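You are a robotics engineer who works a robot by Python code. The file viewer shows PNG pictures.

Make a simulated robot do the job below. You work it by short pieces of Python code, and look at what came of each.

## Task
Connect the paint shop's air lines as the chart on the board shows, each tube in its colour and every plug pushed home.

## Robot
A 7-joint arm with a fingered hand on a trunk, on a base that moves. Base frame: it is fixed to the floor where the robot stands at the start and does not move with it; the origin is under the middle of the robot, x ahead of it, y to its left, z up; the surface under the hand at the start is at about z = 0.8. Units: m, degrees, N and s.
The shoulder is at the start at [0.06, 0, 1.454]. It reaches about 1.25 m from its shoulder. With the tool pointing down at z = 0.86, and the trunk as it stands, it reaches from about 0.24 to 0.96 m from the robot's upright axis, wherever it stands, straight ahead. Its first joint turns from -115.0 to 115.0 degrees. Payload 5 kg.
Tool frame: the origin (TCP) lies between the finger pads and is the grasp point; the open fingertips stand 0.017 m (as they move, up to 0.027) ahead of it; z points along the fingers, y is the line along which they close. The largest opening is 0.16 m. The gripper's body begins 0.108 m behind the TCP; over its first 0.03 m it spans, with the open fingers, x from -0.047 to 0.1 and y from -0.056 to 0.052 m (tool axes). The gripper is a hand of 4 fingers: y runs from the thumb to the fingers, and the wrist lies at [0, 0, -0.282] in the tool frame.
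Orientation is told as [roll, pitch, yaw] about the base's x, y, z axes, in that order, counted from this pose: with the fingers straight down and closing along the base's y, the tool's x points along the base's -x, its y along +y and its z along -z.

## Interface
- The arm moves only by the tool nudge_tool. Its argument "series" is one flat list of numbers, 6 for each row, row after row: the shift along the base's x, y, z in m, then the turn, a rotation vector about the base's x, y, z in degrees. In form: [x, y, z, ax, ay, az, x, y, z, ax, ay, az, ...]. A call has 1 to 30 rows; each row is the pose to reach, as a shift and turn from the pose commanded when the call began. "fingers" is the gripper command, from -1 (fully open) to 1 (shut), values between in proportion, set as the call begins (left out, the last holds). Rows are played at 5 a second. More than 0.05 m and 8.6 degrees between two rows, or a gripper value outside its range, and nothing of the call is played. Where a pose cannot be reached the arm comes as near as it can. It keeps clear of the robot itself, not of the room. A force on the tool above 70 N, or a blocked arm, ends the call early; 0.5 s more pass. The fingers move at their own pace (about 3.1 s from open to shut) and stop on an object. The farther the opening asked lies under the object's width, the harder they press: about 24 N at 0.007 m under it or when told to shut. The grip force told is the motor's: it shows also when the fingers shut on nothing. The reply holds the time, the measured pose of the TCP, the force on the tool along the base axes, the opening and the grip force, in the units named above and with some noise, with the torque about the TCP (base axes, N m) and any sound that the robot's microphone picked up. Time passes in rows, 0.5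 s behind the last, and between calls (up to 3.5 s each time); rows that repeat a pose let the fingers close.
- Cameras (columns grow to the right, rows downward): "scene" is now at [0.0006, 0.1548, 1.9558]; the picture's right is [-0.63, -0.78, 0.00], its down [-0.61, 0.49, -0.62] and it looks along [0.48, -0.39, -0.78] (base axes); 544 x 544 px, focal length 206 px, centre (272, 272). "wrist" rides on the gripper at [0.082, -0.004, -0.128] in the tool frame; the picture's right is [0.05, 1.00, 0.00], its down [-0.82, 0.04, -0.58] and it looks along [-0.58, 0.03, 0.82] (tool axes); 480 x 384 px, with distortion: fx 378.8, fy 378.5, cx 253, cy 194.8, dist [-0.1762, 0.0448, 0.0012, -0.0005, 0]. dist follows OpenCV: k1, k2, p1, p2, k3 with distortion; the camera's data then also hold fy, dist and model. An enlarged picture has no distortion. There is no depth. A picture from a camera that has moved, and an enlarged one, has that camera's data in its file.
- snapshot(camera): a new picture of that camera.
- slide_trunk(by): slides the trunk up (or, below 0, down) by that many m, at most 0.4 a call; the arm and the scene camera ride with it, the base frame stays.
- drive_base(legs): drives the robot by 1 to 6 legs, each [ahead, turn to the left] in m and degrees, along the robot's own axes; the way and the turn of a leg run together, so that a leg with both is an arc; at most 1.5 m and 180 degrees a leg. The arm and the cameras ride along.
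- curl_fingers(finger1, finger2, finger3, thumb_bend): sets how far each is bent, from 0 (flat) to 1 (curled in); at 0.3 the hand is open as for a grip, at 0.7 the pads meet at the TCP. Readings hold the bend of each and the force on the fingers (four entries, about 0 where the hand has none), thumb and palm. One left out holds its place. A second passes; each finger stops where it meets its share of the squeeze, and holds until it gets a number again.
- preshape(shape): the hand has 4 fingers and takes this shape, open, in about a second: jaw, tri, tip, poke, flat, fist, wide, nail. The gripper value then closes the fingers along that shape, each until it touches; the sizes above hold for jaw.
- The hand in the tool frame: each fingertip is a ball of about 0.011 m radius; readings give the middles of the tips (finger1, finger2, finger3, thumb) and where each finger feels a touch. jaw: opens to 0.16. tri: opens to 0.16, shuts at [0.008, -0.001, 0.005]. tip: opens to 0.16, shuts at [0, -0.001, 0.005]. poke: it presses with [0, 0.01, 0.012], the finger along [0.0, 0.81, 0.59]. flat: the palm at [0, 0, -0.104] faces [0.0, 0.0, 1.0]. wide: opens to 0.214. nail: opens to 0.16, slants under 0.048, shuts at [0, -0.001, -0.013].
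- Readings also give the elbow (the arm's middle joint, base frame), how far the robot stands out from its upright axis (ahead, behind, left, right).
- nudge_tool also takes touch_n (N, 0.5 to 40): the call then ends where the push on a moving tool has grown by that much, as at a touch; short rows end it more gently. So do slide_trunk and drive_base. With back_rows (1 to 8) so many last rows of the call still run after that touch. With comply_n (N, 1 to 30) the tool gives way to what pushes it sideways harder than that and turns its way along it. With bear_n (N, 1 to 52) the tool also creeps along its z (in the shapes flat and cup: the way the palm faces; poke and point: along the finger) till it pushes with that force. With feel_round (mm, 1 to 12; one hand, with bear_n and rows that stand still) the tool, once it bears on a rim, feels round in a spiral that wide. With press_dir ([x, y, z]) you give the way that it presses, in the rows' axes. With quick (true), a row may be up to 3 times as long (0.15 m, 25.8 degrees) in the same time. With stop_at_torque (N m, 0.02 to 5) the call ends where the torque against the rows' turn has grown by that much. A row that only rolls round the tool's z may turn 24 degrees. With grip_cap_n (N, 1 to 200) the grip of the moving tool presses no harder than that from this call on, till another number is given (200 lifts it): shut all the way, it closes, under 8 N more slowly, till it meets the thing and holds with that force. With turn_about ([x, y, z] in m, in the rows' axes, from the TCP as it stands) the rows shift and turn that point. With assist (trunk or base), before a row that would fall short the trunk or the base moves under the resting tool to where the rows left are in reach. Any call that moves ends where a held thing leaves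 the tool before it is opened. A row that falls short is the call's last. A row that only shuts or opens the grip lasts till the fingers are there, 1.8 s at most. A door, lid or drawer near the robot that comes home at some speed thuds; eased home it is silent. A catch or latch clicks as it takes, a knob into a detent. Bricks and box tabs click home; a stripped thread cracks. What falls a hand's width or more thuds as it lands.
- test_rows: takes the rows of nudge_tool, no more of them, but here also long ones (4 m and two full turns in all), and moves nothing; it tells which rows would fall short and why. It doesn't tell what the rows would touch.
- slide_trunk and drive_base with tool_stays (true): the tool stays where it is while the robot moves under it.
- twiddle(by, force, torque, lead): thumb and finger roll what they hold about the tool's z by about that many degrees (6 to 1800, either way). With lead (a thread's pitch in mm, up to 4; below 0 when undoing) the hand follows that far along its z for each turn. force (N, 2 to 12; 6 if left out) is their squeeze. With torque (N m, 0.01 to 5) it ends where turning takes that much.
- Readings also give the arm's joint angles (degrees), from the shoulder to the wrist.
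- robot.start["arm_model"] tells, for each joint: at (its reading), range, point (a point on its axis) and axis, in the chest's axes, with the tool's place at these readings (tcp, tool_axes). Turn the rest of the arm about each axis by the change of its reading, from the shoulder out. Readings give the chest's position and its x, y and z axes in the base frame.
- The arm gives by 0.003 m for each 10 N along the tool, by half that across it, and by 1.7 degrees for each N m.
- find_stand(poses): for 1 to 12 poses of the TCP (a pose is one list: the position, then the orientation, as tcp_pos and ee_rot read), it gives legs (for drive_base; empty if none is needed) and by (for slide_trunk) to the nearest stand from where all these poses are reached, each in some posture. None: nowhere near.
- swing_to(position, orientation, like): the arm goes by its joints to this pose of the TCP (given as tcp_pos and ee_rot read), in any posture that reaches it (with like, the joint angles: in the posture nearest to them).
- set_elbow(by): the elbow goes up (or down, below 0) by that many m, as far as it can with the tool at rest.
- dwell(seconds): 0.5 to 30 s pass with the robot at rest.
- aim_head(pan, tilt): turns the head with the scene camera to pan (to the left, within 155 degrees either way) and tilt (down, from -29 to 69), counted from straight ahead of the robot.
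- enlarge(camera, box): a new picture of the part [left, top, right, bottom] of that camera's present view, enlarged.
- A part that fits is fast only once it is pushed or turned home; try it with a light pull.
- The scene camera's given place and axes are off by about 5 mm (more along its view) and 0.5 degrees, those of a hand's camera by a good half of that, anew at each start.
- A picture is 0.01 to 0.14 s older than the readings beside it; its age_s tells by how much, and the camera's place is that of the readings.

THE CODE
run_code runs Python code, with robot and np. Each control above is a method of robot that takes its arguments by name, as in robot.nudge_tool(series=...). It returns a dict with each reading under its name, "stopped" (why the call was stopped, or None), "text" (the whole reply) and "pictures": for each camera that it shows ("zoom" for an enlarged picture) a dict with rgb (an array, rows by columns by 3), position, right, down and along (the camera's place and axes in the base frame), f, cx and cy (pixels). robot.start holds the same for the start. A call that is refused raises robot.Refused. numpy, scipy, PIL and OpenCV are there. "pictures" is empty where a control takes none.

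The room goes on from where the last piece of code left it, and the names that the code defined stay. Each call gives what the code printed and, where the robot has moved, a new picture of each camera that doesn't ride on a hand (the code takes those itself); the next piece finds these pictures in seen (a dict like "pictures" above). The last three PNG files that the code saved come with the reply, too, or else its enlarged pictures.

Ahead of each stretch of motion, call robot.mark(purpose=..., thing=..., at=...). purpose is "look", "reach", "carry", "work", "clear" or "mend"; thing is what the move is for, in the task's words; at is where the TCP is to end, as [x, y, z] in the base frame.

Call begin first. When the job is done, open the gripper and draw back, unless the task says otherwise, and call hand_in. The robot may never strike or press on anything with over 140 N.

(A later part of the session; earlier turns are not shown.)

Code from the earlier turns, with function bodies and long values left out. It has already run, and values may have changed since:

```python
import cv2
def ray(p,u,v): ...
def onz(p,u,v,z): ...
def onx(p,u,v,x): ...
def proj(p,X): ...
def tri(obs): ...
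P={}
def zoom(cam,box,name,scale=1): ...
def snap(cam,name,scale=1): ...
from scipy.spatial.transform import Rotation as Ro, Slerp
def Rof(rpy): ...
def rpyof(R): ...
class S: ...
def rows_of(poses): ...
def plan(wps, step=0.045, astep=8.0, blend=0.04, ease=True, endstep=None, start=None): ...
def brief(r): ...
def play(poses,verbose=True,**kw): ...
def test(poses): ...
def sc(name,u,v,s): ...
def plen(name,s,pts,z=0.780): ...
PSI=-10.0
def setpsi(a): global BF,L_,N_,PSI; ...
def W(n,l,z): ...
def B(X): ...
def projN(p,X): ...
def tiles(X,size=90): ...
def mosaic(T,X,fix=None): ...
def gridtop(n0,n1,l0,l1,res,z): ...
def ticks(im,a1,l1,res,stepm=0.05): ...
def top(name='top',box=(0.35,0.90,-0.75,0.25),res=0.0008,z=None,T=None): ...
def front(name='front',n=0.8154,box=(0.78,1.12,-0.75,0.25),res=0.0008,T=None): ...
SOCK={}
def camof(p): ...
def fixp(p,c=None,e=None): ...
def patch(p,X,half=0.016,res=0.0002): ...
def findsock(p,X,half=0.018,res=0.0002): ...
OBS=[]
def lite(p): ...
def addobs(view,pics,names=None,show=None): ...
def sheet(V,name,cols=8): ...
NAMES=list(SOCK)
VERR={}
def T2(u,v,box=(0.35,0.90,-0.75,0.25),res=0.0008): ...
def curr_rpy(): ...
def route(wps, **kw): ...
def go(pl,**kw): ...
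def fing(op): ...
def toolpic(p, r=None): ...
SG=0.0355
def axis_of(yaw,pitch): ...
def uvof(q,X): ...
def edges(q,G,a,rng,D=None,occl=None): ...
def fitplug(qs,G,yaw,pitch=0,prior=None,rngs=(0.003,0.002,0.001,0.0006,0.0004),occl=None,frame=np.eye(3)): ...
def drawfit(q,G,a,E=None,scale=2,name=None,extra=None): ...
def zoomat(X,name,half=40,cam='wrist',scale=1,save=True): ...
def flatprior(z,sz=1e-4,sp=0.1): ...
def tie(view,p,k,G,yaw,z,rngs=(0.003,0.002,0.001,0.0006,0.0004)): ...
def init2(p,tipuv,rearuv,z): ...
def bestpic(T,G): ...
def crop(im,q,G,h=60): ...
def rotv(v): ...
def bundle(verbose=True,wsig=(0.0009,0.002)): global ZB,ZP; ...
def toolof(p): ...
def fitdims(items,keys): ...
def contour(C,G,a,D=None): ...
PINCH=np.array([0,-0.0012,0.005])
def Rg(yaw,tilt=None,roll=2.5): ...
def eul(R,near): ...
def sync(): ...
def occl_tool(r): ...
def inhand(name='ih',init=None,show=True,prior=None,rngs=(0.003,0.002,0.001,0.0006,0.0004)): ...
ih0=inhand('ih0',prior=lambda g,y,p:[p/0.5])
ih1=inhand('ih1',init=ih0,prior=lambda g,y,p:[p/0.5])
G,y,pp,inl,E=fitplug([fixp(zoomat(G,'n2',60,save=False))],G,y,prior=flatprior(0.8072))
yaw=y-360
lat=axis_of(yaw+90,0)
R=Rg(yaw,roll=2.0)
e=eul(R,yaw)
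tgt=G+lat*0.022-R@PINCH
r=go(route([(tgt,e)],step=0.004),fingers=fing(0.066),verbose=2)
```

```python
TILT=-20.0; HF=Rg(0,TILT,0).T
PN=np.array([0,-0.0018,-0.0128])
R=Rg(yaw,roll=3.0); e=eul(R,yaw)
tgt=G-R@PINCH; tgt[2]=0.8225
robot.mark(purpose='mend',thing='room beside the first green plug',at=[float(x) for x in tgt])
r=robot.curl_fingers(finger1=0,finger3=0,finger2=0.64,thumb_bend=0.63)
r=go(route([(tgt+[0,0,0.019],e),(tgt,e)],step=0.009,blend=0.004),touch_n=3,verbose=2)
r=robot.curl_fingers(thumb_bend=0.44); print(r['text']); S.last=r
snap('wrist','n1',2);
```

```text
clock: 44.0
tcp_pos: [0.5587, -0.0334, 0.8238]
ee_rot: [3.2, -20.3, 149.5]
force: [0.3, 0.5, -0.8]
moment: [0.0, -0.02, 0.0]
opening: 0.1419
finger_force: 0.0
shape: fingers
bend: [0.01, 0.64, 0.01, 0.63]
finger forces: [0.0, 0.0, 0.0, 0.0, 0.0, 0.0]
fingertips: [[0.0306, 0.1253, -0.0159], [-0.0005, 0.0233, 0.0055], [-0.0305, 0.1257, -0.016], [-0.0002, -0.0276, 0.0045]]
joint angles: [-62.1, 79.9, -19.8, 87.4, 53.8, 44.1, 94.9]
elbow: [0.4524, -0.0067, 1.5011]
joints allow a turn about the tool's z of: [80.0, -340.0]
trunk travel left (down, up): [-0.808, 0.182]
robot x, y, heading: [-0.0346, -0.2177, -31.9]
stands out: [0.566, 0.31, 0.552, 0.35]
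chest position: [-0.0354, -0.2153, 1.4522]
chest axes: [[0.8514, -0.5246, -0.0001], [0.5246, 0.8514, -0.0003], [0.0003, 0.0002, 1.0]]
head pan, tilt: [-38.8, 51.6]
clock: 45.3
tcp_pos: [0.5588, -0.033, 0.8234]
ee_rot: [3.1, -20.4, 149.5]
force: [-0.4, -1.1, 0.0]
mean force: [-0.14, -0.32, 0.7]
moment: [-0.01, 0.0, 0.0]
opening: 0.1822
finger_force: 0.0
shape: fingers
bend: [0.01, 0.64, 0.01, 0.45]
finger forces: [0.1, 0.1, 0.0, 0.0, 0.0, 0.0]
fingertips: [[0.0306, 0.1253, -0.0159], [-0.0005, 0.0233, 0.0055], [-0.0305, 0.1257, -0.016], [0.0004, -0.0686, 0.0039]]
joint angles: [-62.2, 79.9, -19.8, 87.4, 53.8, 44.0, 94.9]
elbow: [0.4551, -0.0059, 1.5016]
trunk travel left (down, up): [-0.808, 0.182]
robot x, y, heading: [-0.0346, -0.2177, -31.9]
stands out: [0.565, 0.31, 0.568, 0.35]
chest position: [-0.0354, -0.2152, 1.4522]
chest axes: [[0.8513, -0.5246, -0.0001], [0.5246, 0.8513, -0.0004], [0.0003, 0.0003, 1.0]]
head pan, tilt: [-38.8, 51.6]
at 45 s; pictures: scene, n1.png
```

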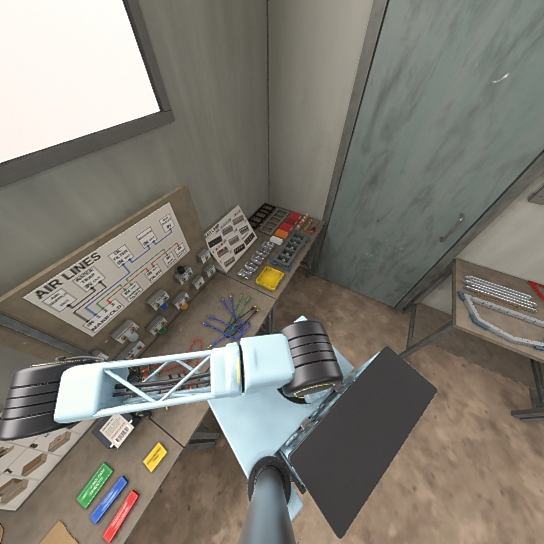

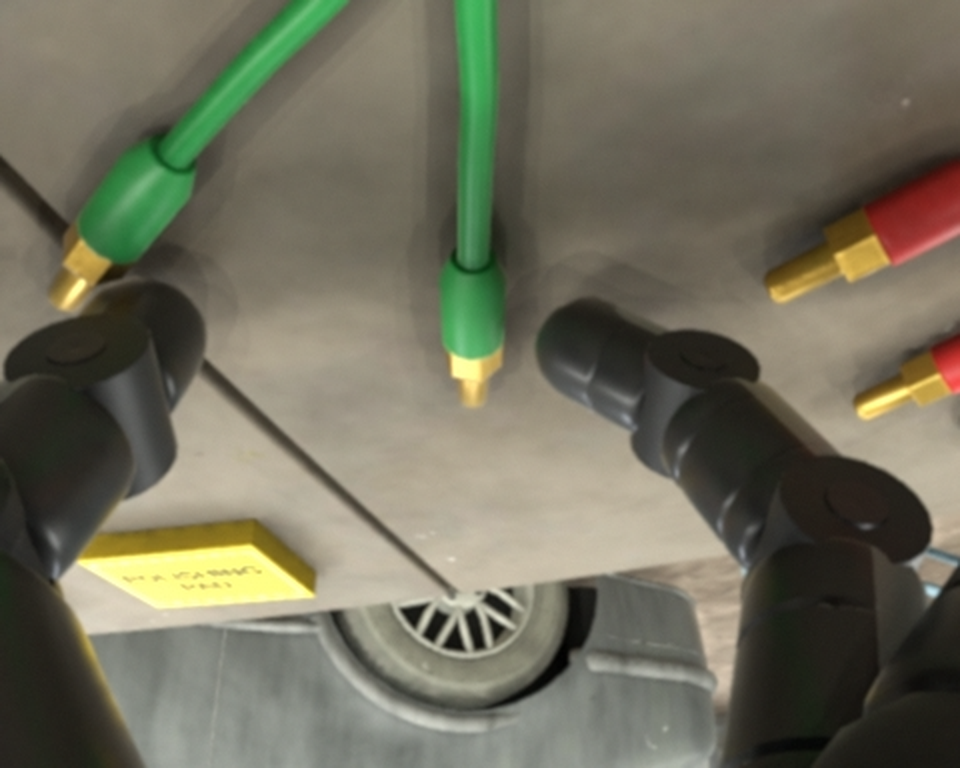

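```python
sync()
G,y,pp,inl,E=fitplug([fixp(zoomat(G,'n2',60,save=False))],G,y,prior=flatprior(0.8072)); print(B(G),y-PSI,inl)
yaw=y-360; a=axis_of(yaw,0); R=Rg(yaw,roll=3.0); e=eul(R,yaw)
tgt=G-a*0.001-R@PN; tgt[2]=0.802
robot.mark(purpose='reach',thing='first plug of the left green tube',at=[float(x) for x in tgt])
r=go(route([(tgt+[0,0,0.016],e)],step=0.003),fingers=fing(0.024),verbose=2)
pl=[(tgt+[0,0,z],R) for z in (0.011,0.007,0.005,0.004,0.003,0.002,0.001,0,-0.001,-0.002,-0.003,-0.004,-0.005)]
r=play(pl,touch_n=3,verbose=2)
sync(); print(S.p-tgt)
PINCH=PN
def occl_tool(r):
    f2,th=np.array(r['fingertips'][1]),np.array(r['fingertips'][3]); o=[]
    for t in(0,0.5,1): o+=[(f2+t*np.array([0,0.024,-0.006]),0.0116),(th+t*np.array([0,-0.024,-0.004]),0.0124)]
    return o
def inhand(name='ih',init=None,show=True,prior=None,rngs=(0.003,0.002,0.001,0.0006,0.0004)):
    p=robot.enlarge(camera='wrist',box=[165,132,315,252])['pictures']['zoom']; P[name]=p; q=toolpic(p)
    G0,y0,p0=init if init else (PINCH+HF@[0,0,-0.006],0,0)
    f=fitplug([q],G0,y0,p0,prior=prior,occl=occl_tool(S.last),frame=HF,rngs=rngs)
    G,y,pp,inl,E=f; a=HF@axis_of(y,pp)
    print('in hand: G-pinch (level) mm',(HF.T@(G-PINCH)*1000).round(1),'yaw %.1f pitch %.1f inl %.2f'%(y,pp,inl),'tip(level)',(HF.T@(G+a*SG-PINCH)*1000).round(1))
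    if show: drawfit(q,G,a,E[0],2,name)
    return G,y,pp
ih0=inhand('ih0',prior=lambda g,y,p:[p/0.5])
```

```text
[0.5582 0.0619 0.8072] 160.76755777419658 0.953125
clock: 46.8
tcp_pos: [0.5551, -0.0332, 0.8211]
ee_rot: [3.5, -20.0, 150.3]
force: [-0.5, -1.0, 0.6]
moment: [0.0, -0.01, 0.01]
opening: 0.0396
finger_force: 0.0
shape: nail
bend: [0.01, 0.69, 0.01, 0.45]
finger forces: [0.0, 0.1, 0.0, 0.0, 0.0, 0.0]
fingertips: [[0.0297, 0.125, -0.0155], [-0.0001, 0.0239, -0.0124], [-0.0294, 0.1255, -0.015], [-0.0003, -0.0323, -0.0146]]
joint angles: [-62.7, 80.1, -19.8, 87.7, 53.5, 43.4, 94.6]
elbow: [0.4511, -0.0047, 1.501]
joints allow a turn about the tool's z of: [80.0, -340.0]
trunk travel left (down, up): [-0.808, 0.182]
robot x, y, heading: [-0.0346, -0.2177, -31.9]
stands out: [0.56, 0.31, 0.566, 0.35]
chest position: [-0.0354, -0.2152, 1.4522]
chest axes: [[0.8513, -0.5246, -0.0001], [0.5246, 0.8513, -0.0004], [0.0003, 0.0003, 1.0]]
head pan, tilt: [-38.8, 51.6]
clock: 49.6
tcp_pos: [0.5546, -0.0325, 0.8008]
ee_rot: [3.4, -20.0, 150.4]
force: [-0.2, 0.9, 2.0]
moment: [0.07, -0.06, 0.0]
opening: 0.024
finger_force: 0.1
shape: nail
bend: [0.02, 0.7, 0.02, 0.54]
finger forces: [0.0, 0.0, 0.1, 0.0, 1.8, 0.1]
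fingertips: [[0.0298, 0.1242, -0.0141], [0.0006, 0.0215, -0.0128], [-0.0308, 0.1237, -0.0124], [0.0002, -0.025, -0.014]]
touch: [-, -, -, [0.008, -0.0225, -0.0018]]
joint angles: [-62.9, 81.9, -20.1, 86.1, 54.7, 43.6, 94.2]
elbow: [0.4475, -0.0003, 1.481]
joints allow a turn about the tool's z of: [80.0, -340.0]
trunk travel left (down, up): [-0.805, 0.185]
robot x, y, heading: [-0.0346, -0.2177, -31.9]
stands out: [0.56, 0.31, 0.56, 0.35]
chest position: [-0.0349, -0.214, 1.4516]
chest axes: [[0.8514, -0.5246, 0.0], [0.5246, 0.8514, -0.0003], [0.0002, 0.0003, 1.0]]
head pan, tilt: [-38.8, 51.6]
stopped in row 12: the force on the tool changed by as much as was asked; the commanded pose now lies on the row's line, as far along as the tool got
[ 0.0005 -0.0002 -0.0009]
in hand: G-pinch (level) mm [ 2.4  0.4 -5.3] yaw -0.3 pitch 0.4 inl 0.94 tip(level) [37.9  0.2 -5.1]
at 50 s; pictures: scene, ih0.png
```

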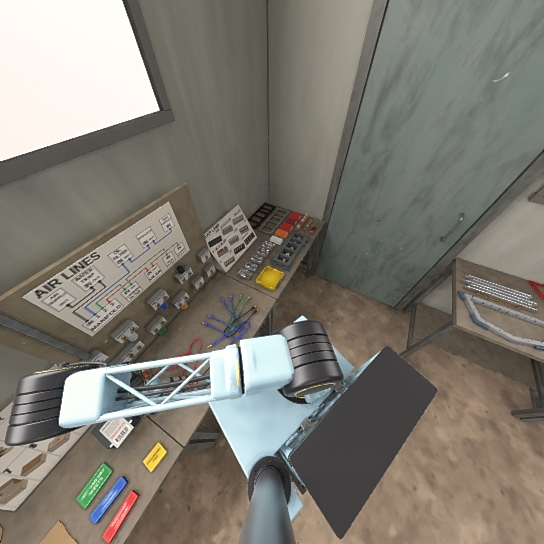

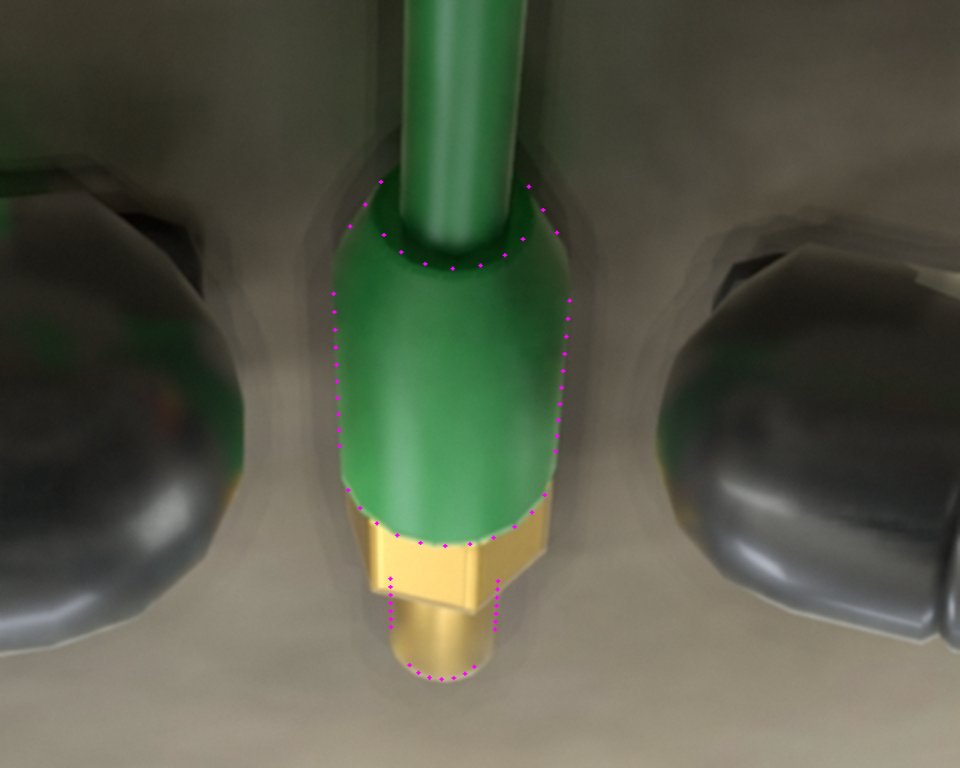

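```python
r=play([(S.p,S.R)],fingers=1,verbose=2)
ih1=inhand('ih1',init=ih0,prior=lambda g,y,p:[p/2])
```

```text
clock: 50.9
tcp_pos: [0.5545, -0.0329, 0.8008]
ee_rot: [3.5, -20.0, 150.2]
force: [-0.5, -0.3, 1.1]
mean force: [-0.02, 0.31, 1.12]
moment: [-0.04, -0.01, 0.05]
opening: 0.0085
finger_force: 5.1
shape: nail
bend: [0.03, 0.74, 0.05, 0.58]
finger forces: [0.5, 3.5, 0.0, 0.1, 3.3, 0.0]
fingertips: [[0.0297, 0.1215, -0.0117], [0.0, 0.0122, -0.0132], [-0.0299, 0.1206, -0.0106], [-0.0006, -0.0178, -0.0142]]
touch: [[0.0343, 0.1208, -0.004], [-0.0001, 0.0049, -0.0063], -, [0.0004, -0.0077, -0.0071]]
joint angles: [-63.0, 82.0, -20.2, 86.0, 54.6, 43.7, 94.4]
elbow: [0.4516, 0.0026, 1.4784]
joints allow a turn about the tool's z of: [80.0, -340.0]
trunk travel left (down, up): [-0.805, 0.185]
robot x, y, heading: [-0.0345, -0.2177, -31.9]
stands out: [0.56, 0.31, 0.556, 0.35]
chest position: [-0.0349, -0.2141, 1.4516]
chest axes: [[0.8513, -0.5247, 0.0], [0.5247, 0.8513, -0.0003], [0.0002, 0.0002, 1.0]]
head pan, tilt: [-38.8, 51.6]
in hand: G-pinch (level) mm [ 2.  -1.1 -5.1] yaw -0.7 pitch 0.4 inl 0.94 tip(level) [37.4 -1.6 -4.9]
at 51 s; pictures: scene, ih1.png
```

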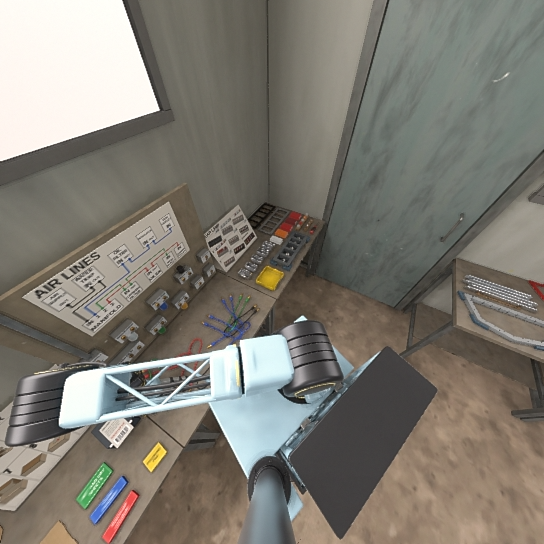

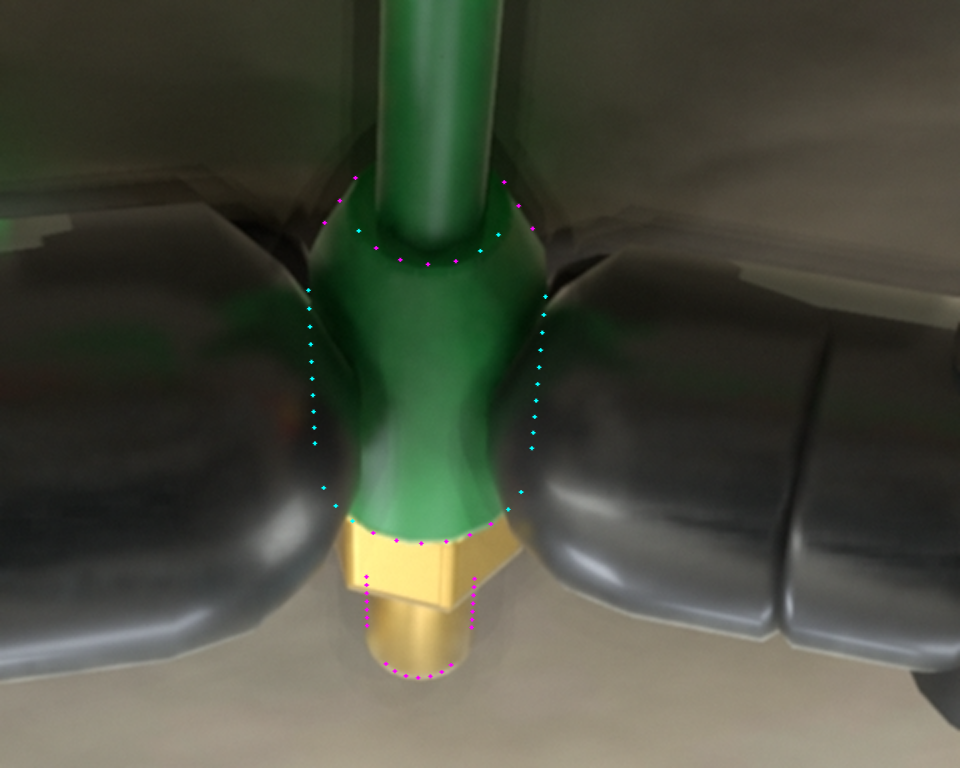

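```python
robot.mark(purpose='carry',thing='first plug of the left green tube',at=[float(x) for x in S.p+[0,0,0.03]])
r=play([(S.p+[0,0,z],S.R) for z in (0.004,0.011,0.019,0.027,0.035)],verbose=2)
ih2=inhand('ih2',init=ih1)
zoom('scene',[130,360,200,430],'t1',1.5)
```

```text
clock: 52.5
tcp_pos: [0.5556, -0.0326, 0.8369]
ee_rot: [3.4, -20.0, 150.3]
force: [0.3, 0.0, -0.5]
moment: [0.03, 0.01, 0.02]
opening: 0.005
finger_force: 11.5
shape: nail
bend: [0.25, 0.74, 0.26, 0.59]
finger forces: [0.0, 8.7, 0.0, 0.1, 8.9, 0.1]
fingertips: [[0.0304, 0.0973, 0.0042], [0.0001, 0.0114, -0.011], [-0.0303, 0.096, 0.0043], [0.0001, -0.017, -0.0138]]
touch: [-, [-0.0017, 0.0053, -0.0029], -, [-0.0016, -0.0083, -0.004]]
joint angles: [-63.4, 78.1, -20.6, 89.4, 53.7, 44.1, 94.3]
elbow: [0.4463, -0.0021, 1.5093]
joints allow a turn about the tool's z of: [80.0, -350.0]
trunk travel left (down, up): [-0.805, 0.185]
robot x, y, heading: [-0.0346, -0.2177, -31.9]
stands out: [0.56, 0.31, 0.555, 0.35]
chest position: [-0.0347, -0.214, 1.4516]
chest axes: [[0.8513, -0.5246, -0.0001], [0.5246, 0.8513, -0.0004], [0.0003, 0.0003, 1.0]]
head pan, tilt: [-38.8, 51.6]
in hand: G-pinch (level) mm [ 3.8 -1.1 -7.5] yaw -1.0 pitch 2.3 inl 0.92 tip(level) [39.3 -1.8 -6.1]
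at 52 s; pictures: scene, ih2.png, t1.png
```

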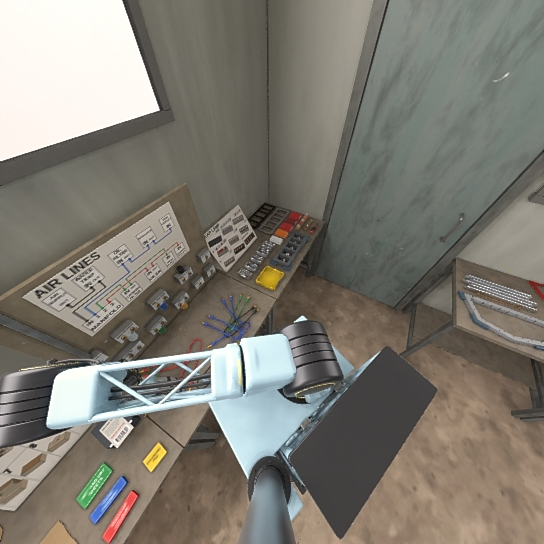

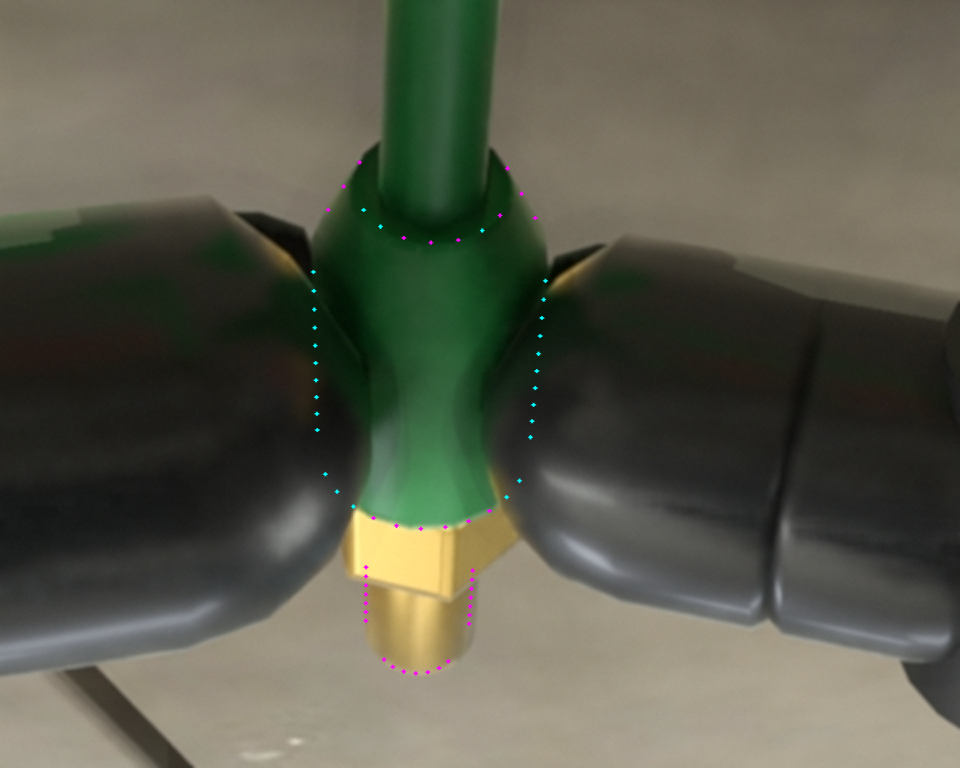

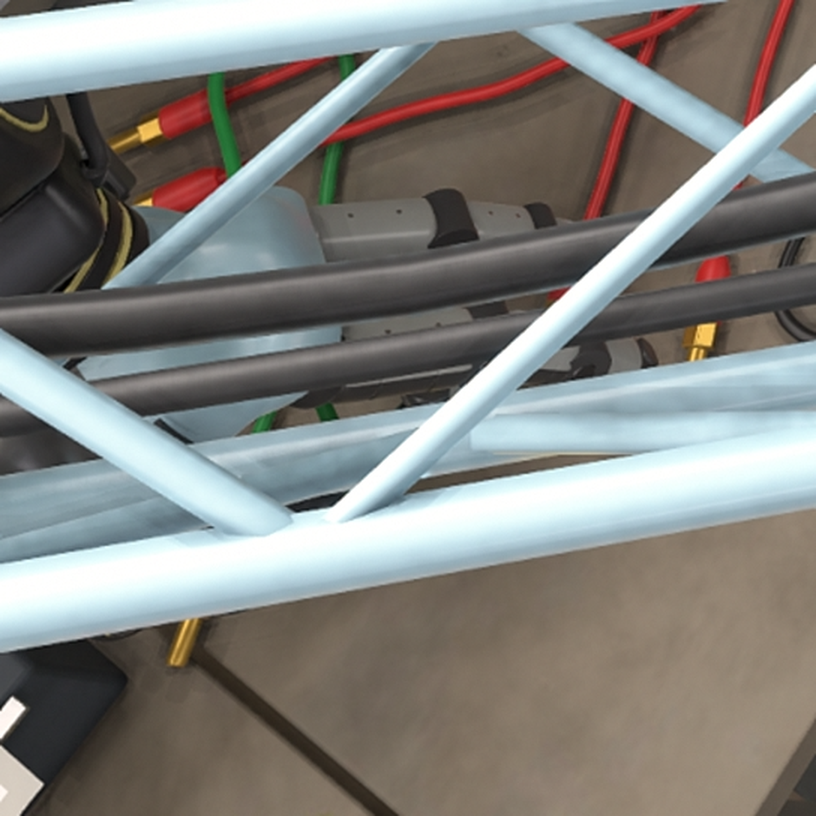

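```python
r=robot.dwell(seconds=0.5); print({k:r[k] for k in ['opening','finger_force','bend','finger forces','fingertips','touch']}); S.last=r
ih2=inhand('ih2',init=ih2)
r=robot.curl_fingers(finger1=0,finger3=0); print(r['text']); S.last=r
ih3=inhand('ih3',init=ih2)
```

```text
{'opening': 0.005, 'finger_force': 10.5, 'bend': [0.27, 0.74, 0.27, 0.59], 'finger forces': [0.0, 8.7, 0.0, 0.0, 8.9, 0.0], 'fingertips': [[0.0299, 0.0949, 0.0049], [0.0001, 0.0114, -0.011], [-0.0296, 0.0946, 0.0039], [0.0001, -0.017, -0.0138]], 'touch': [None, [-0.0019, 0.0049, -0.0038], None, [-0.0024, -0.007, -0.0036]]}
in hand: G-pinch (level) mm [ 3.9 -1.2 -7.6] yaw -1.0 pitch 2.3 inl 0.94 tip(level) [39.3 -1.8 -6.1]
clock: 53.9
tcp_pos: [0.5556, -0.0325, 0.8367]
ee_rot: [3.5, -20.3, 150.3]
force: [-0.4, 0.7, -0.4]
mean force: [0.07, 0.22, -0.25]
moment: [-0.02, 0.04, -0.01]
opening: 0.1287
finger_force: 8.6
shape: fingers
bend: [0.03, 0.74, 0.02, 0.59]
finger forces: [0.0, 8.9, 0.1, 0.0, 9.0, 0.0]
fingertips: [[0.0298, 0.1227, -0.0142], [0.0001, 0.0114, -0.011], [-0.0301, 0.1241, -0.0139], [0.0001, -0.017, -0.0138]]
touch: [-, [-0.0027, 0.0045, -0.003], -, [-0.0023, -0.0073, -0.004]]
joint angles: [-63.4, 78.2, -20.6, 89.4, 53.7, 44.2, 94.3]
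elbow: [0.4463, -0.0021, 1.5093]
trunk travel left (down, up): [-0.805, 0.185]
robot x, y, heading: [-0.0346, -0.2177, -31.9]
stands out: [0.56, 0.31, 0.555, 0.35]
chest position: [-0.0348, -0.214, 1.4516]
chest axes: [[0.8513, -0.5246, -0.0001], [0.5246, 0.8513, -0.0004], [0.0003, 0.0003, 1.0]]
head pan, tilt: [-38.8, 51.6]
in hand: G-pinch (level) mm [ 3.8 -1.1 -7.6] yaw -1.0 pitch 2.4 inl 0.94 tip(level) [39.3 -1.8 -6.1]
at 54 s; pictures: scene, ih2.png, ih3.png
```

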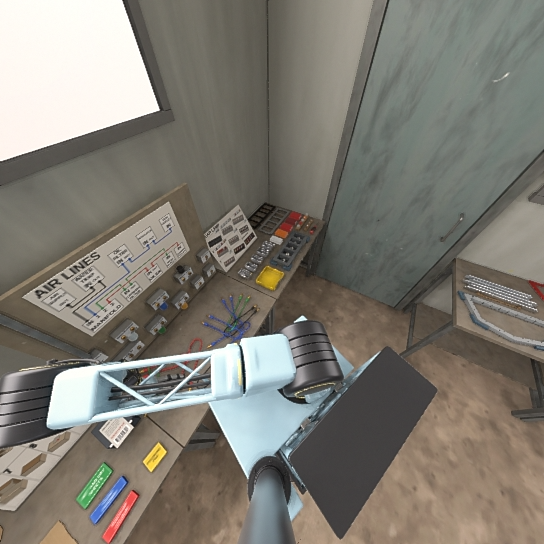

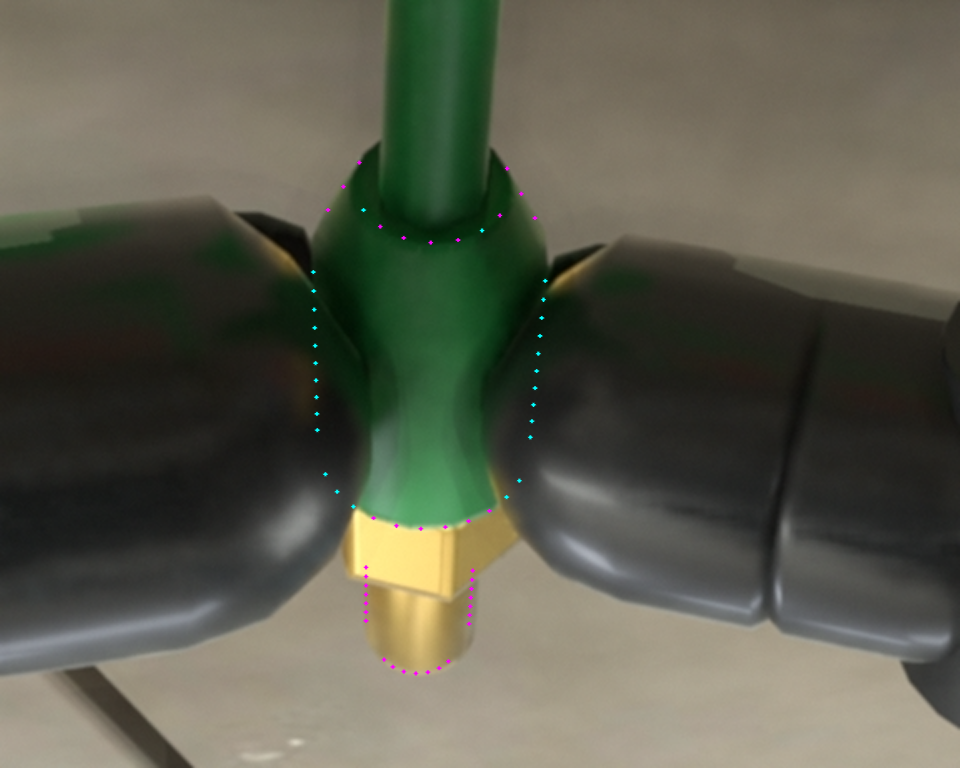

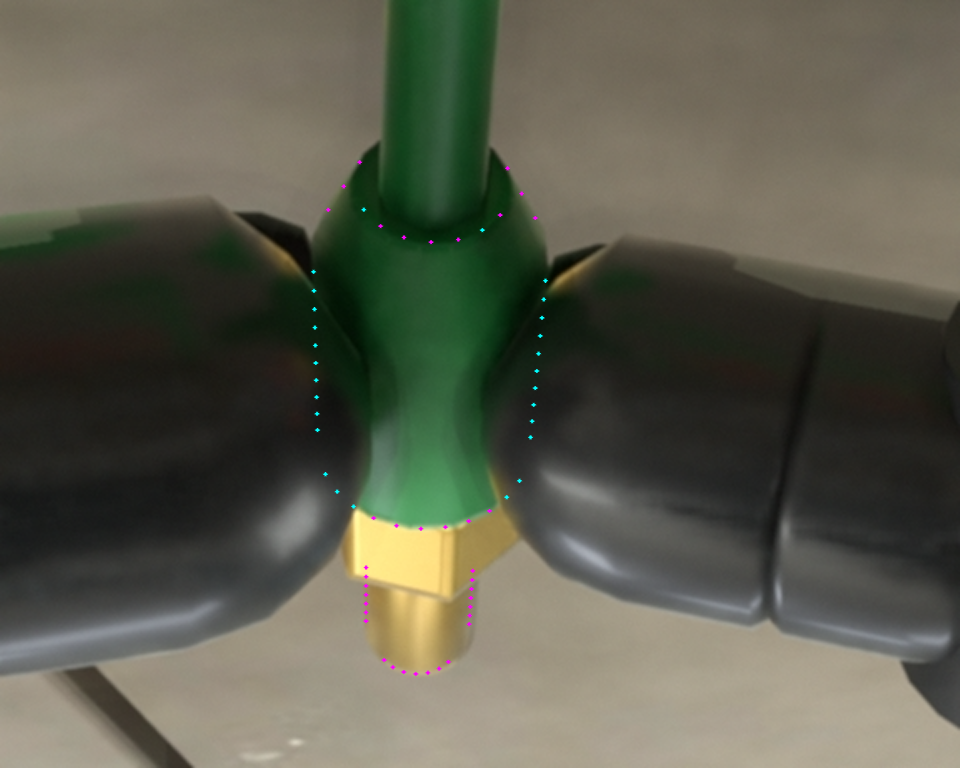

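```python
def minrot(a,b):
    v=np.cross(a,b); return Ro.from_rotvec(v/np.linalg.norm(v)*np.arcsin(min(1,np.linalg.norm(v)))).as_matrix() if np.linalg.norm(v)>1e-9 else np.eye(3)
def sockpose(k,ih,gap,roll=15,dl=0,dz=0):
    G,y,pp=ih; a=HF@axis_of(y,pp); R=Rg(PSI,TILT,roll)@minrot(a,HF[:,0])
    return SOCK[k]-N_*gap+L_*dl+np.array([0,0,dz])-R@(G+a*SG),R
def xprior(x0,s=0.0006): return lambda g,y,p:[((HF.T@(g-PINCH))[0]-x0)/s*3]
ih=inhand('ih3',init=ih3,prior=xprior(0.0027),show=False)
sync()
p1,R1=sockpose('CF_IN',ih,0.022); e1=eul(R1,PSI); print(B(p1),e1)
robot.mark(purpose='carry',thing='green plug to CARBON FILTER IN',at=[float(x) for x in p1])
pl=route([(W(0.57,0.045,0.885),[3,-20,-185]),(W(0.61,-0.07,0.93),[8,-20,-90]),(p1-N_*0.045+[0,0,0.003],e1),(p1,e1)],blend=0.03,astep=8.3)
print(len(pl)); t=test(pl)
if 'every row' in t['text']:
    r=go(pl,verbose=2)
    snap('wrist','n1',2); ih4=inhand('ih4',init=ih,prior=xprior(0.0027))
```

```text
in hand: G-pinch (level) mm [ 2.8 -1.1 -6.9] yaw -1.0 pitch 2.1 inl 0.94 tip(level) [38.3 -1.7 -5.6]
[ 0.7397 -0.1606  0.9119] [ 15.7657 -17.5227 -13.3097]
27
every row is in reach
fingertips at the last pose, as now bent (base frame): [[0.685, -0.161, 0.95], [0.698, -0.273, 0.927], [0.741, -0.173, 0.968], [0.693, -0.301, 0.922]]
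clock: 59.8
tcp_pos: [0.7014, -0.2814, 0.9136]
ee_rot: [15.9, -17.0, -13.6]
force: [-0.3, 0.2, -1.2]
moment: [-0.05, 0.0, 0.01]
opening: 0.1302
finger_force: 8.7
shape: fingers
bend: [0.01, 0.74, 0.0, 0.59]
finger forces: [0.0, 8.7, 0.0, 0.0, 8.7, 0.0]
fingertips: [[0.0299, 0.1249, -0.015], [0.0001, 0.0114, -0.011], [-0.0293, 0.125, -0.0154], [0.0001, -0.017, -0.0138]]
touch: [-, [0.0054, 0.0047, -0.003], -, [0.0033, -0.0084, -0.0023]]
joint angles: [-40.8, 68.3, -21.4, 104.5, -66.5, -32.8, -5.5]
elbow: [0.4883, -0.1875, 1.5971]
joints allow a turn about the tool's z of: [360.0, -190.0]
trunk travel left (down, up): [-0.805, 0.185]
robot x, y, heading: [-0.0346, -0.2177, -31.9]
stands out: [0.699, 0.31, 0.463, 0.35]
chest position: [-0.0339, -0.2162, 1.448]
chest axes: [[0.8514, -0.5246, -0.0001], [0.5246, 0.8514, -0.0004], [0.0003, 0.0002, 1.0]]
head pan, tilt: [-38.8, 51.6]
in hand: G-pinch (level) mm [ 2.7 -0.2 -5.8] yaw -6.0 pitch -5.1 inl 0.59 tip(level) [37.9 -3.9 -9. ]
at 60 s; pictures: scene, n1.png, ih4.png
```

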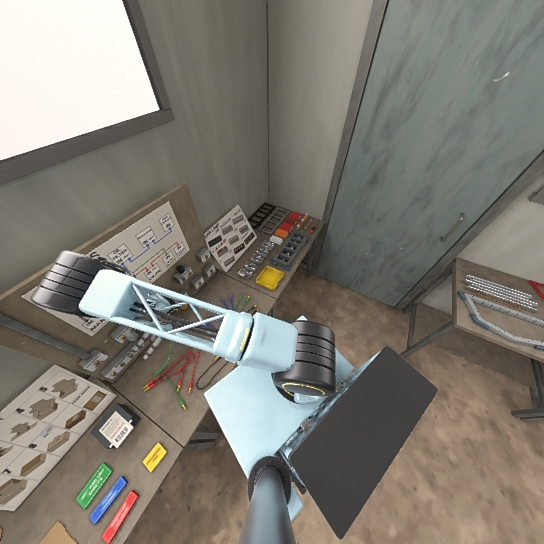

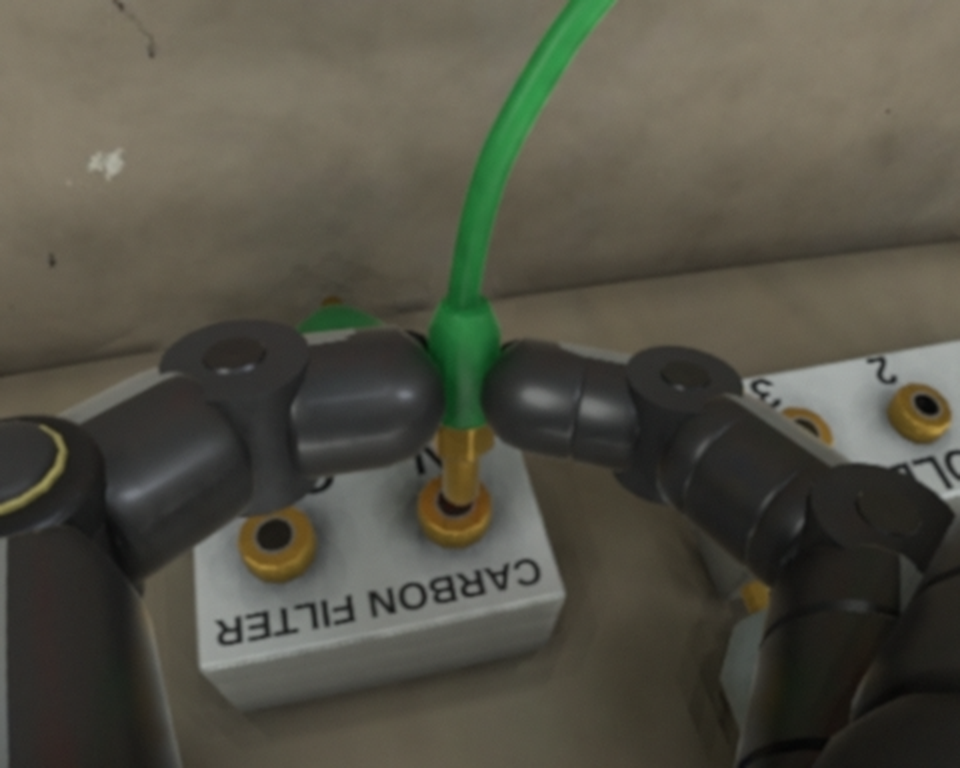

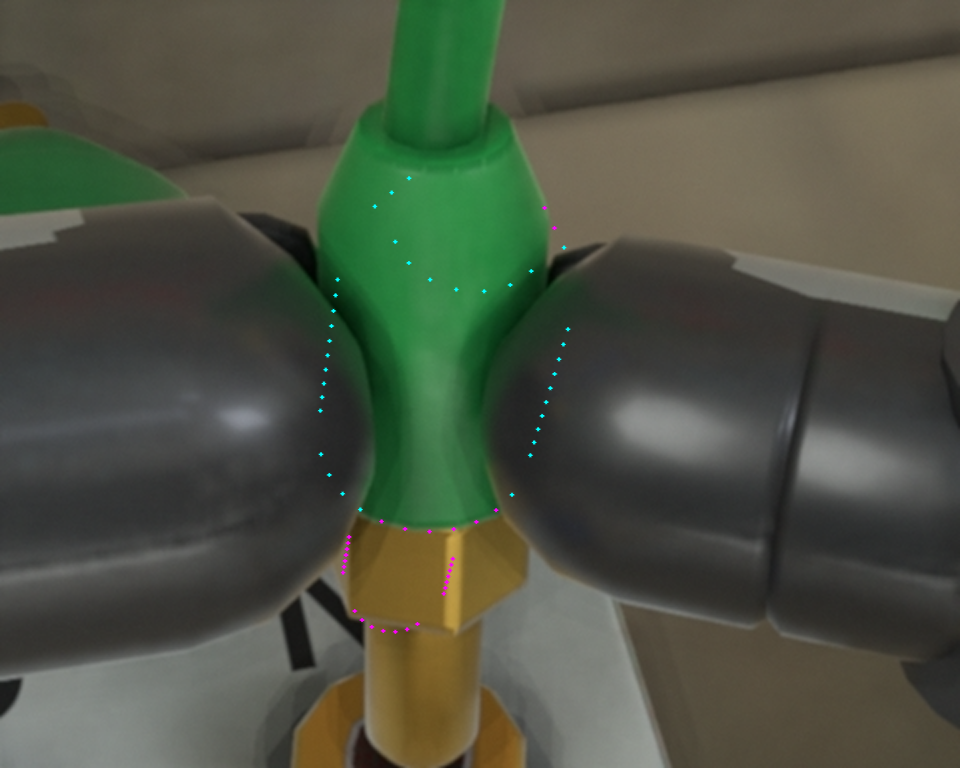

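```python
def inhand(name='ih',x0=None,show=True,pitches=(0,7,14,21,28),init=None,sx=0.0008):
    p=robot.enlarge(camera='wrist',box=[150,130,320,266])['pictures']['zoom']; P[name]=p; q=toolpic(p); best=None
    oc=occl_tool(S.last)
    starts=[init] if init else [(PINCH+HF@[0.003 if x0 is None else x0,-0.001,-0.0072],0,pp) for pp in pitches]
    for G0,y0,p0 in starts:
        f=fitplug([q],G0,y0,p0,prior=None if x0 is None else xprior(x0,sx),occl=oc,frame=HF,rngs=(0.002,0.0012,0.0008,0.0005,0.0004))
        score=f[4][0][2].sum()*f[3]
        if best is None or score>best[0]: best=(score,f)
    G,y,pp,inl,E=best[1]; a=HF@axis_of(y,pp)
    print('in hand: G-pinch (level) mm',(HF.T@(G-PINCH)*1000).round(1),'yaw %.1f pitch %.1f inl %.2f score %.0f'%(y,pp,inl,best[0]),'tip(level)',(HF.T@(G+a*SG-PINCH)*1000).round(1),'G tool',(G*1000).round(1))
    if show: drawfit(q,G,a,E[0],2,name)
    return G,y,pp
ih=inhand('ih4')
def socks_view(view,names=None,show=True,half=34):
    base=robot.snapshot(camera='wrist')['pictures']['wrist']; V=[]
    for k in (names or NAMES):
        q=fixp(base); d=SOCK[k]-q['position']
        if d@q['along']<0.5*np.linalg.norm(d): continue
        u,v=proj(q,SOCK[k])
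        if not(12<u<468 and 12<v<372): continue
        p=zoomat(SOCK[k],'tmp',half,save=False); f=findsock(p,SOCK[k],half=0.014)
        if f is None: continue
        ok=f[1]>0.9 and 0.0038<f[4]<0.005
        vis=f[2]; cv2.putText(vis,'%s %.2f %.1f %s'%(k,f[1],f[4]*1000,'ok' if ok else 'no'),(2,12),0,0.35,(255,0,0),1); V.append(vis)
        if ok: OBS.append((view,lite(p),k,f[0]))
    if show: sheet([cv2.resize(v,None,fx=1.5,fy=1.5) for v in V],'sheet',6)
    return base
base=socks_view('w4'); r_=bundle(); print(VERR['w4'])
zoom('scene',[60,240,200,380],'t1',1.5)
```

```text
in hand: G-pinch (level) mm [ 3.3 -1.  -8.2] yaw 0.1 pitch 20.1 inl 0.84 score 28 tip(level) [36.6 -0.9  4. ] G tool [-0.3 -2.8 -3.9]
rms 0.33 psi -9.46 n,zu,zl [0.7947 1.0497 0.9147] ZP 0.8069 sd [0.0029 0.0009 0.0019 0.0021 0.0018] 0.0022
l [ 0.0621 -0.0601 -0.1061 -0.2503 -0.2963 -0.4303 -0.4764 -0.6185  0.0763  0.0302 -0.0159 -0.0619 -0.1651 -0.2111 -0.3401 -0.3861 -0.5082 -0.6183]
scene [3.4 0.2 3.8] [ 0.14  0.11 -0.16]
wrist [ 5.  -0.2  0.3] [0.04 0.11 0.13]
wrist sd [0.8 1.5 1.3] [0.13 0.12 0.12]
sB [ 0.1 -0.  -0.1] [0.01 0.01 0.01]
w1 [-0.   0.4  0.4] [0.04 0.01 0.02]
w3 [-0.2 -0.2 -0.5] [-0.04  0.01 -0.04]
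w4 [ 0.3 -0.   0.2] [-0.02 -0.01  0.  ]
[ 0.0003 -0.      0.0002 -0.0003 -0.0002  0.0001]
at 61 s; pictures: ih4.png, sheet.png, t1.png
```

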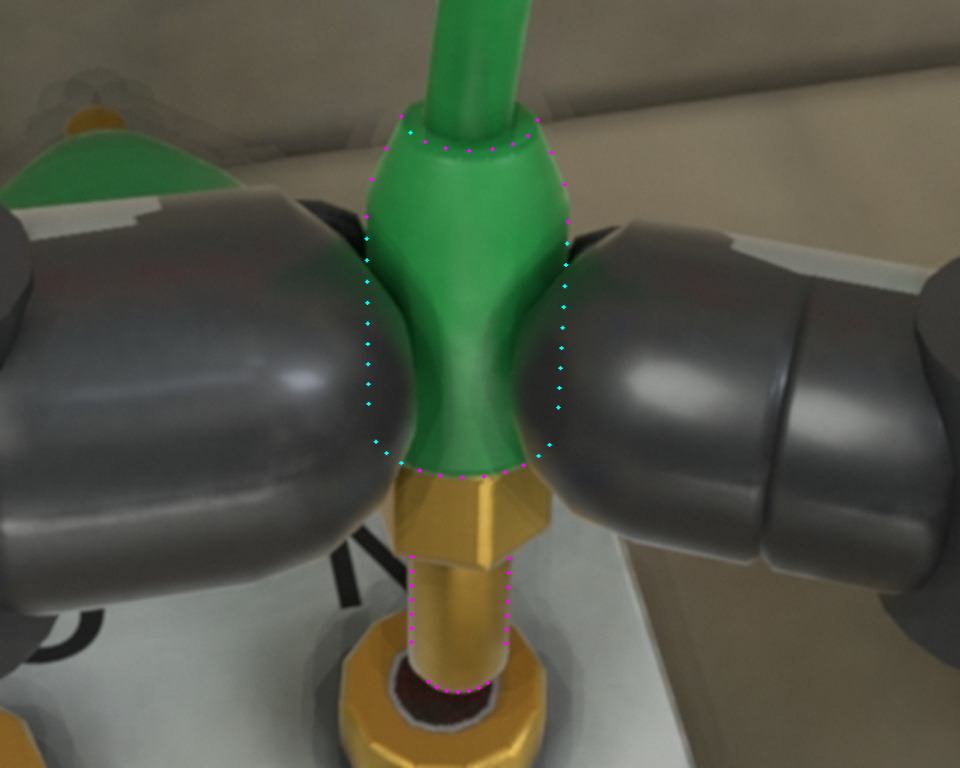

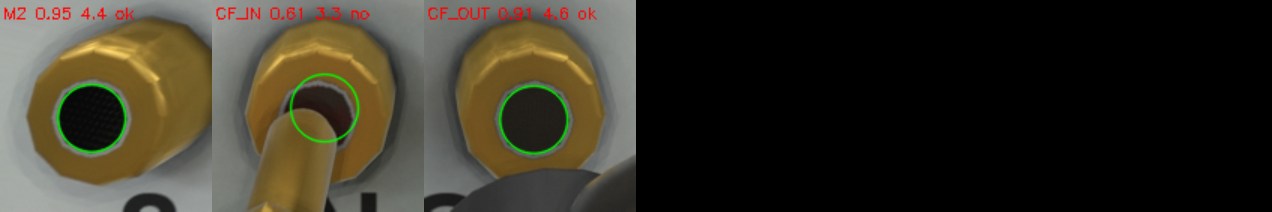

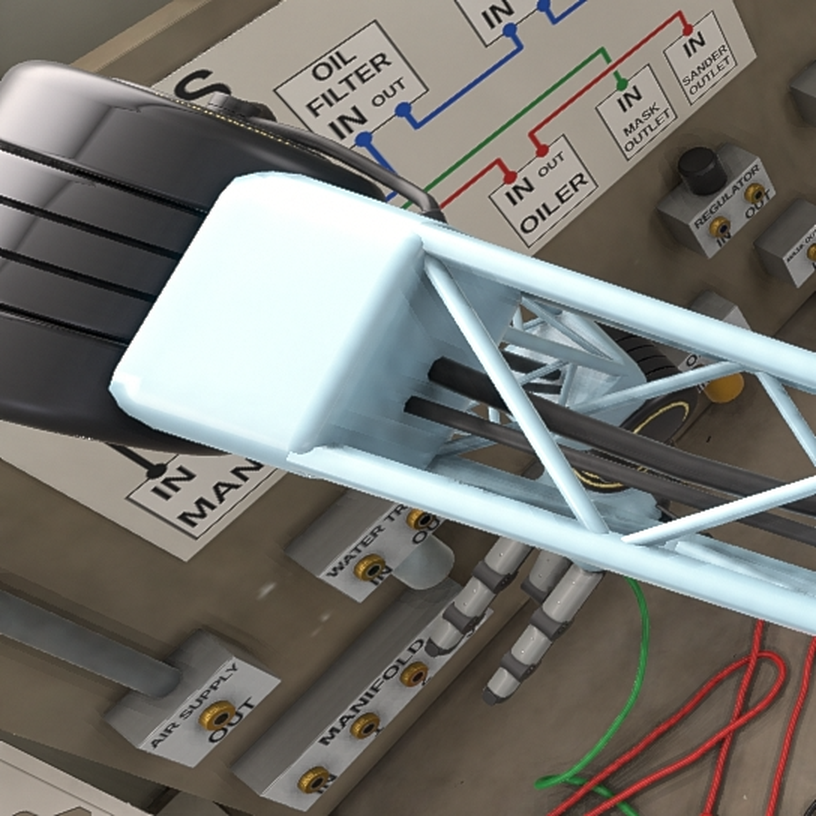

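```python
a_t=HF@axis_of(ih[1],ih[2]); G_t=ih[0]
TILT=0.0; HF=Rg(0,0,0).T
def toih(G,a): 
    l=HF.T@a; return G,np.degrees(np.arctan2(l[1],l[0])),np.degrees(np.arcsin(l[2]))
ih=toih(G_t,a_t); print(ih)
def truepose(view,base):
    p,R=toolof(base); e=VERR[view]; E=rotv(e[3:]); c=fixp(base)['position']
    return c+e[:3]+E@(p-c),E@R
def inspose(k,ih,d,t,roll=15,phi=None,dl=0,dz=0):
    # hand pose with the pin d deep (below 0: before the mouth), hand leaning t, plug taken as pitched by phi, pin centred in the bore
    G,y,pp=ih; a=HF@axis_of(y,pp); R=Rg(PSI,-t,roll)@minrot(a,HF[:,0])
    phi=t if phi is None else phi; ax=Rg(PSI,-phi,roll)@HF[:,0]
    c=SOCK[k]+N_*(d/2 if d>0 else d)+L_*dl+np.array([0,0,dz])
    return c-ax*(SG-max(d,0)/2)-R@G,R
S.p,S.R=truepose('w4',base)
p1,R1=inspose('CF_IN',ih,-0.005,4); print(B(S.p),B(p1))
robot.mark(purpose='work',thing='green plug into CARBON FILTER IN',at=[float(x) for x in inspose('CF_IN',ih,0.016,13,phi=1)[0]])
r=go(route([(p1,eul(R1,PSI))],step=0.008,astep=4),verbose=2)
ih=inhand('ih4',init=ih)
base=socks_view('w5',show=False); r_=bundle(False); S.p,S.R=truepose('w5',base)
def tipoff(k,ih):
    a=S.R@HF@axis_of(ih[1],ih[2]); tip=S.p+S.R@ih[0]+a*SG; o=B(tip-SOCK[k])*1000; ab=B(a)
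    print('tip from mouth (n,l,z) mm',o.round(1),'plug yaw %.1f pitch %.1f'%(np.degrees(np.arctan2(ab[1],ab[0])),np.degrees(np.arcsin(ab[2])))); return o
tipoff('CF_IN',ih); print(VERR['w5'],[o[2] for o in OBS if o[0]=='w5'])
snap('wrist','n1',2);zoom('scene',[100,260,180,340],'t1',1.5)
```

```text
(array([-0.0003, -0.0028, -0.0039]), np.float64(0.052433740092988367), np.float64(0.10866531644271119))
[ 0.7391 -0.1613  0.9125] [ 0.7542 -0.1608  0.9092]
clock: 62.5
tcp_pos: [0.7167, -0.2821, 0.9113]
ee_rot: [15.4, -3.8, -10.6]
force: [0.0, 0.0, -1.1]
moment: [-0.04, -0.01, -0.01]
opening: 0.1302
finger_force: 8.1
shape: fingers
bend: [0.01, 0.74, 0.0, 0.59]
finger forces: [0.1, 8.8, 0.0, 0.1, 8.5, 0.0]
fingertips: [[0.0299, 0.1249, -0.015], [0.0001, 0.0114, -0.011], [-0.0293, 0.125, -0.0154], [0.0001, -0.017, -0.0138]]
touch: [-, [0.0059, 0.0053, -0.0017], -, [0.0028, -0.0081, -0.0025]]
joint angles: [-40.0, 71.2, -23.6, 92.2, -103.3, -37.6, 31.2]
elbow: [0.4965, -0.1922, 1.5748]
joints allow a turn about the tool's z of: [140.0, -240.0]
trunk travel left (down, up): [-0.805, 0.185]
robot x, y, heading: [-0.0346, -0.2177, -31.9]
stands out: [0.754, 0.31, 0.473, 0.35]
chest position: [-0.0349, -0.2151, 1.4523]
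chest axes: [[0.8513, -0.5246, -0.0002], [0.5246, 0.8513, -0.0005], [0.0004, 0.0003, 1.0]]
head pan, tilt: [-38.8, 51.6]
in hand: G-pinch (level) mm [  0.8  -0.6 -10.2] yaw 0.1 pitch 0.4 inl 0.95 score 33 tip(level) [36.3 -0.5 -9.9] G tool [-0.8 -2.4 -2.6]
tip from mouth (n,l,z) mm [-3.4 -0.4 -1.4] plug yaw -1.2 pitch 4.2
[ 0.0004  0.0011  0.0001  0.0005 -0.0003  0.0007] ['CF_OUT']
at 62 s; pictures: scene, ih4.png, n1.png, t1.png
```

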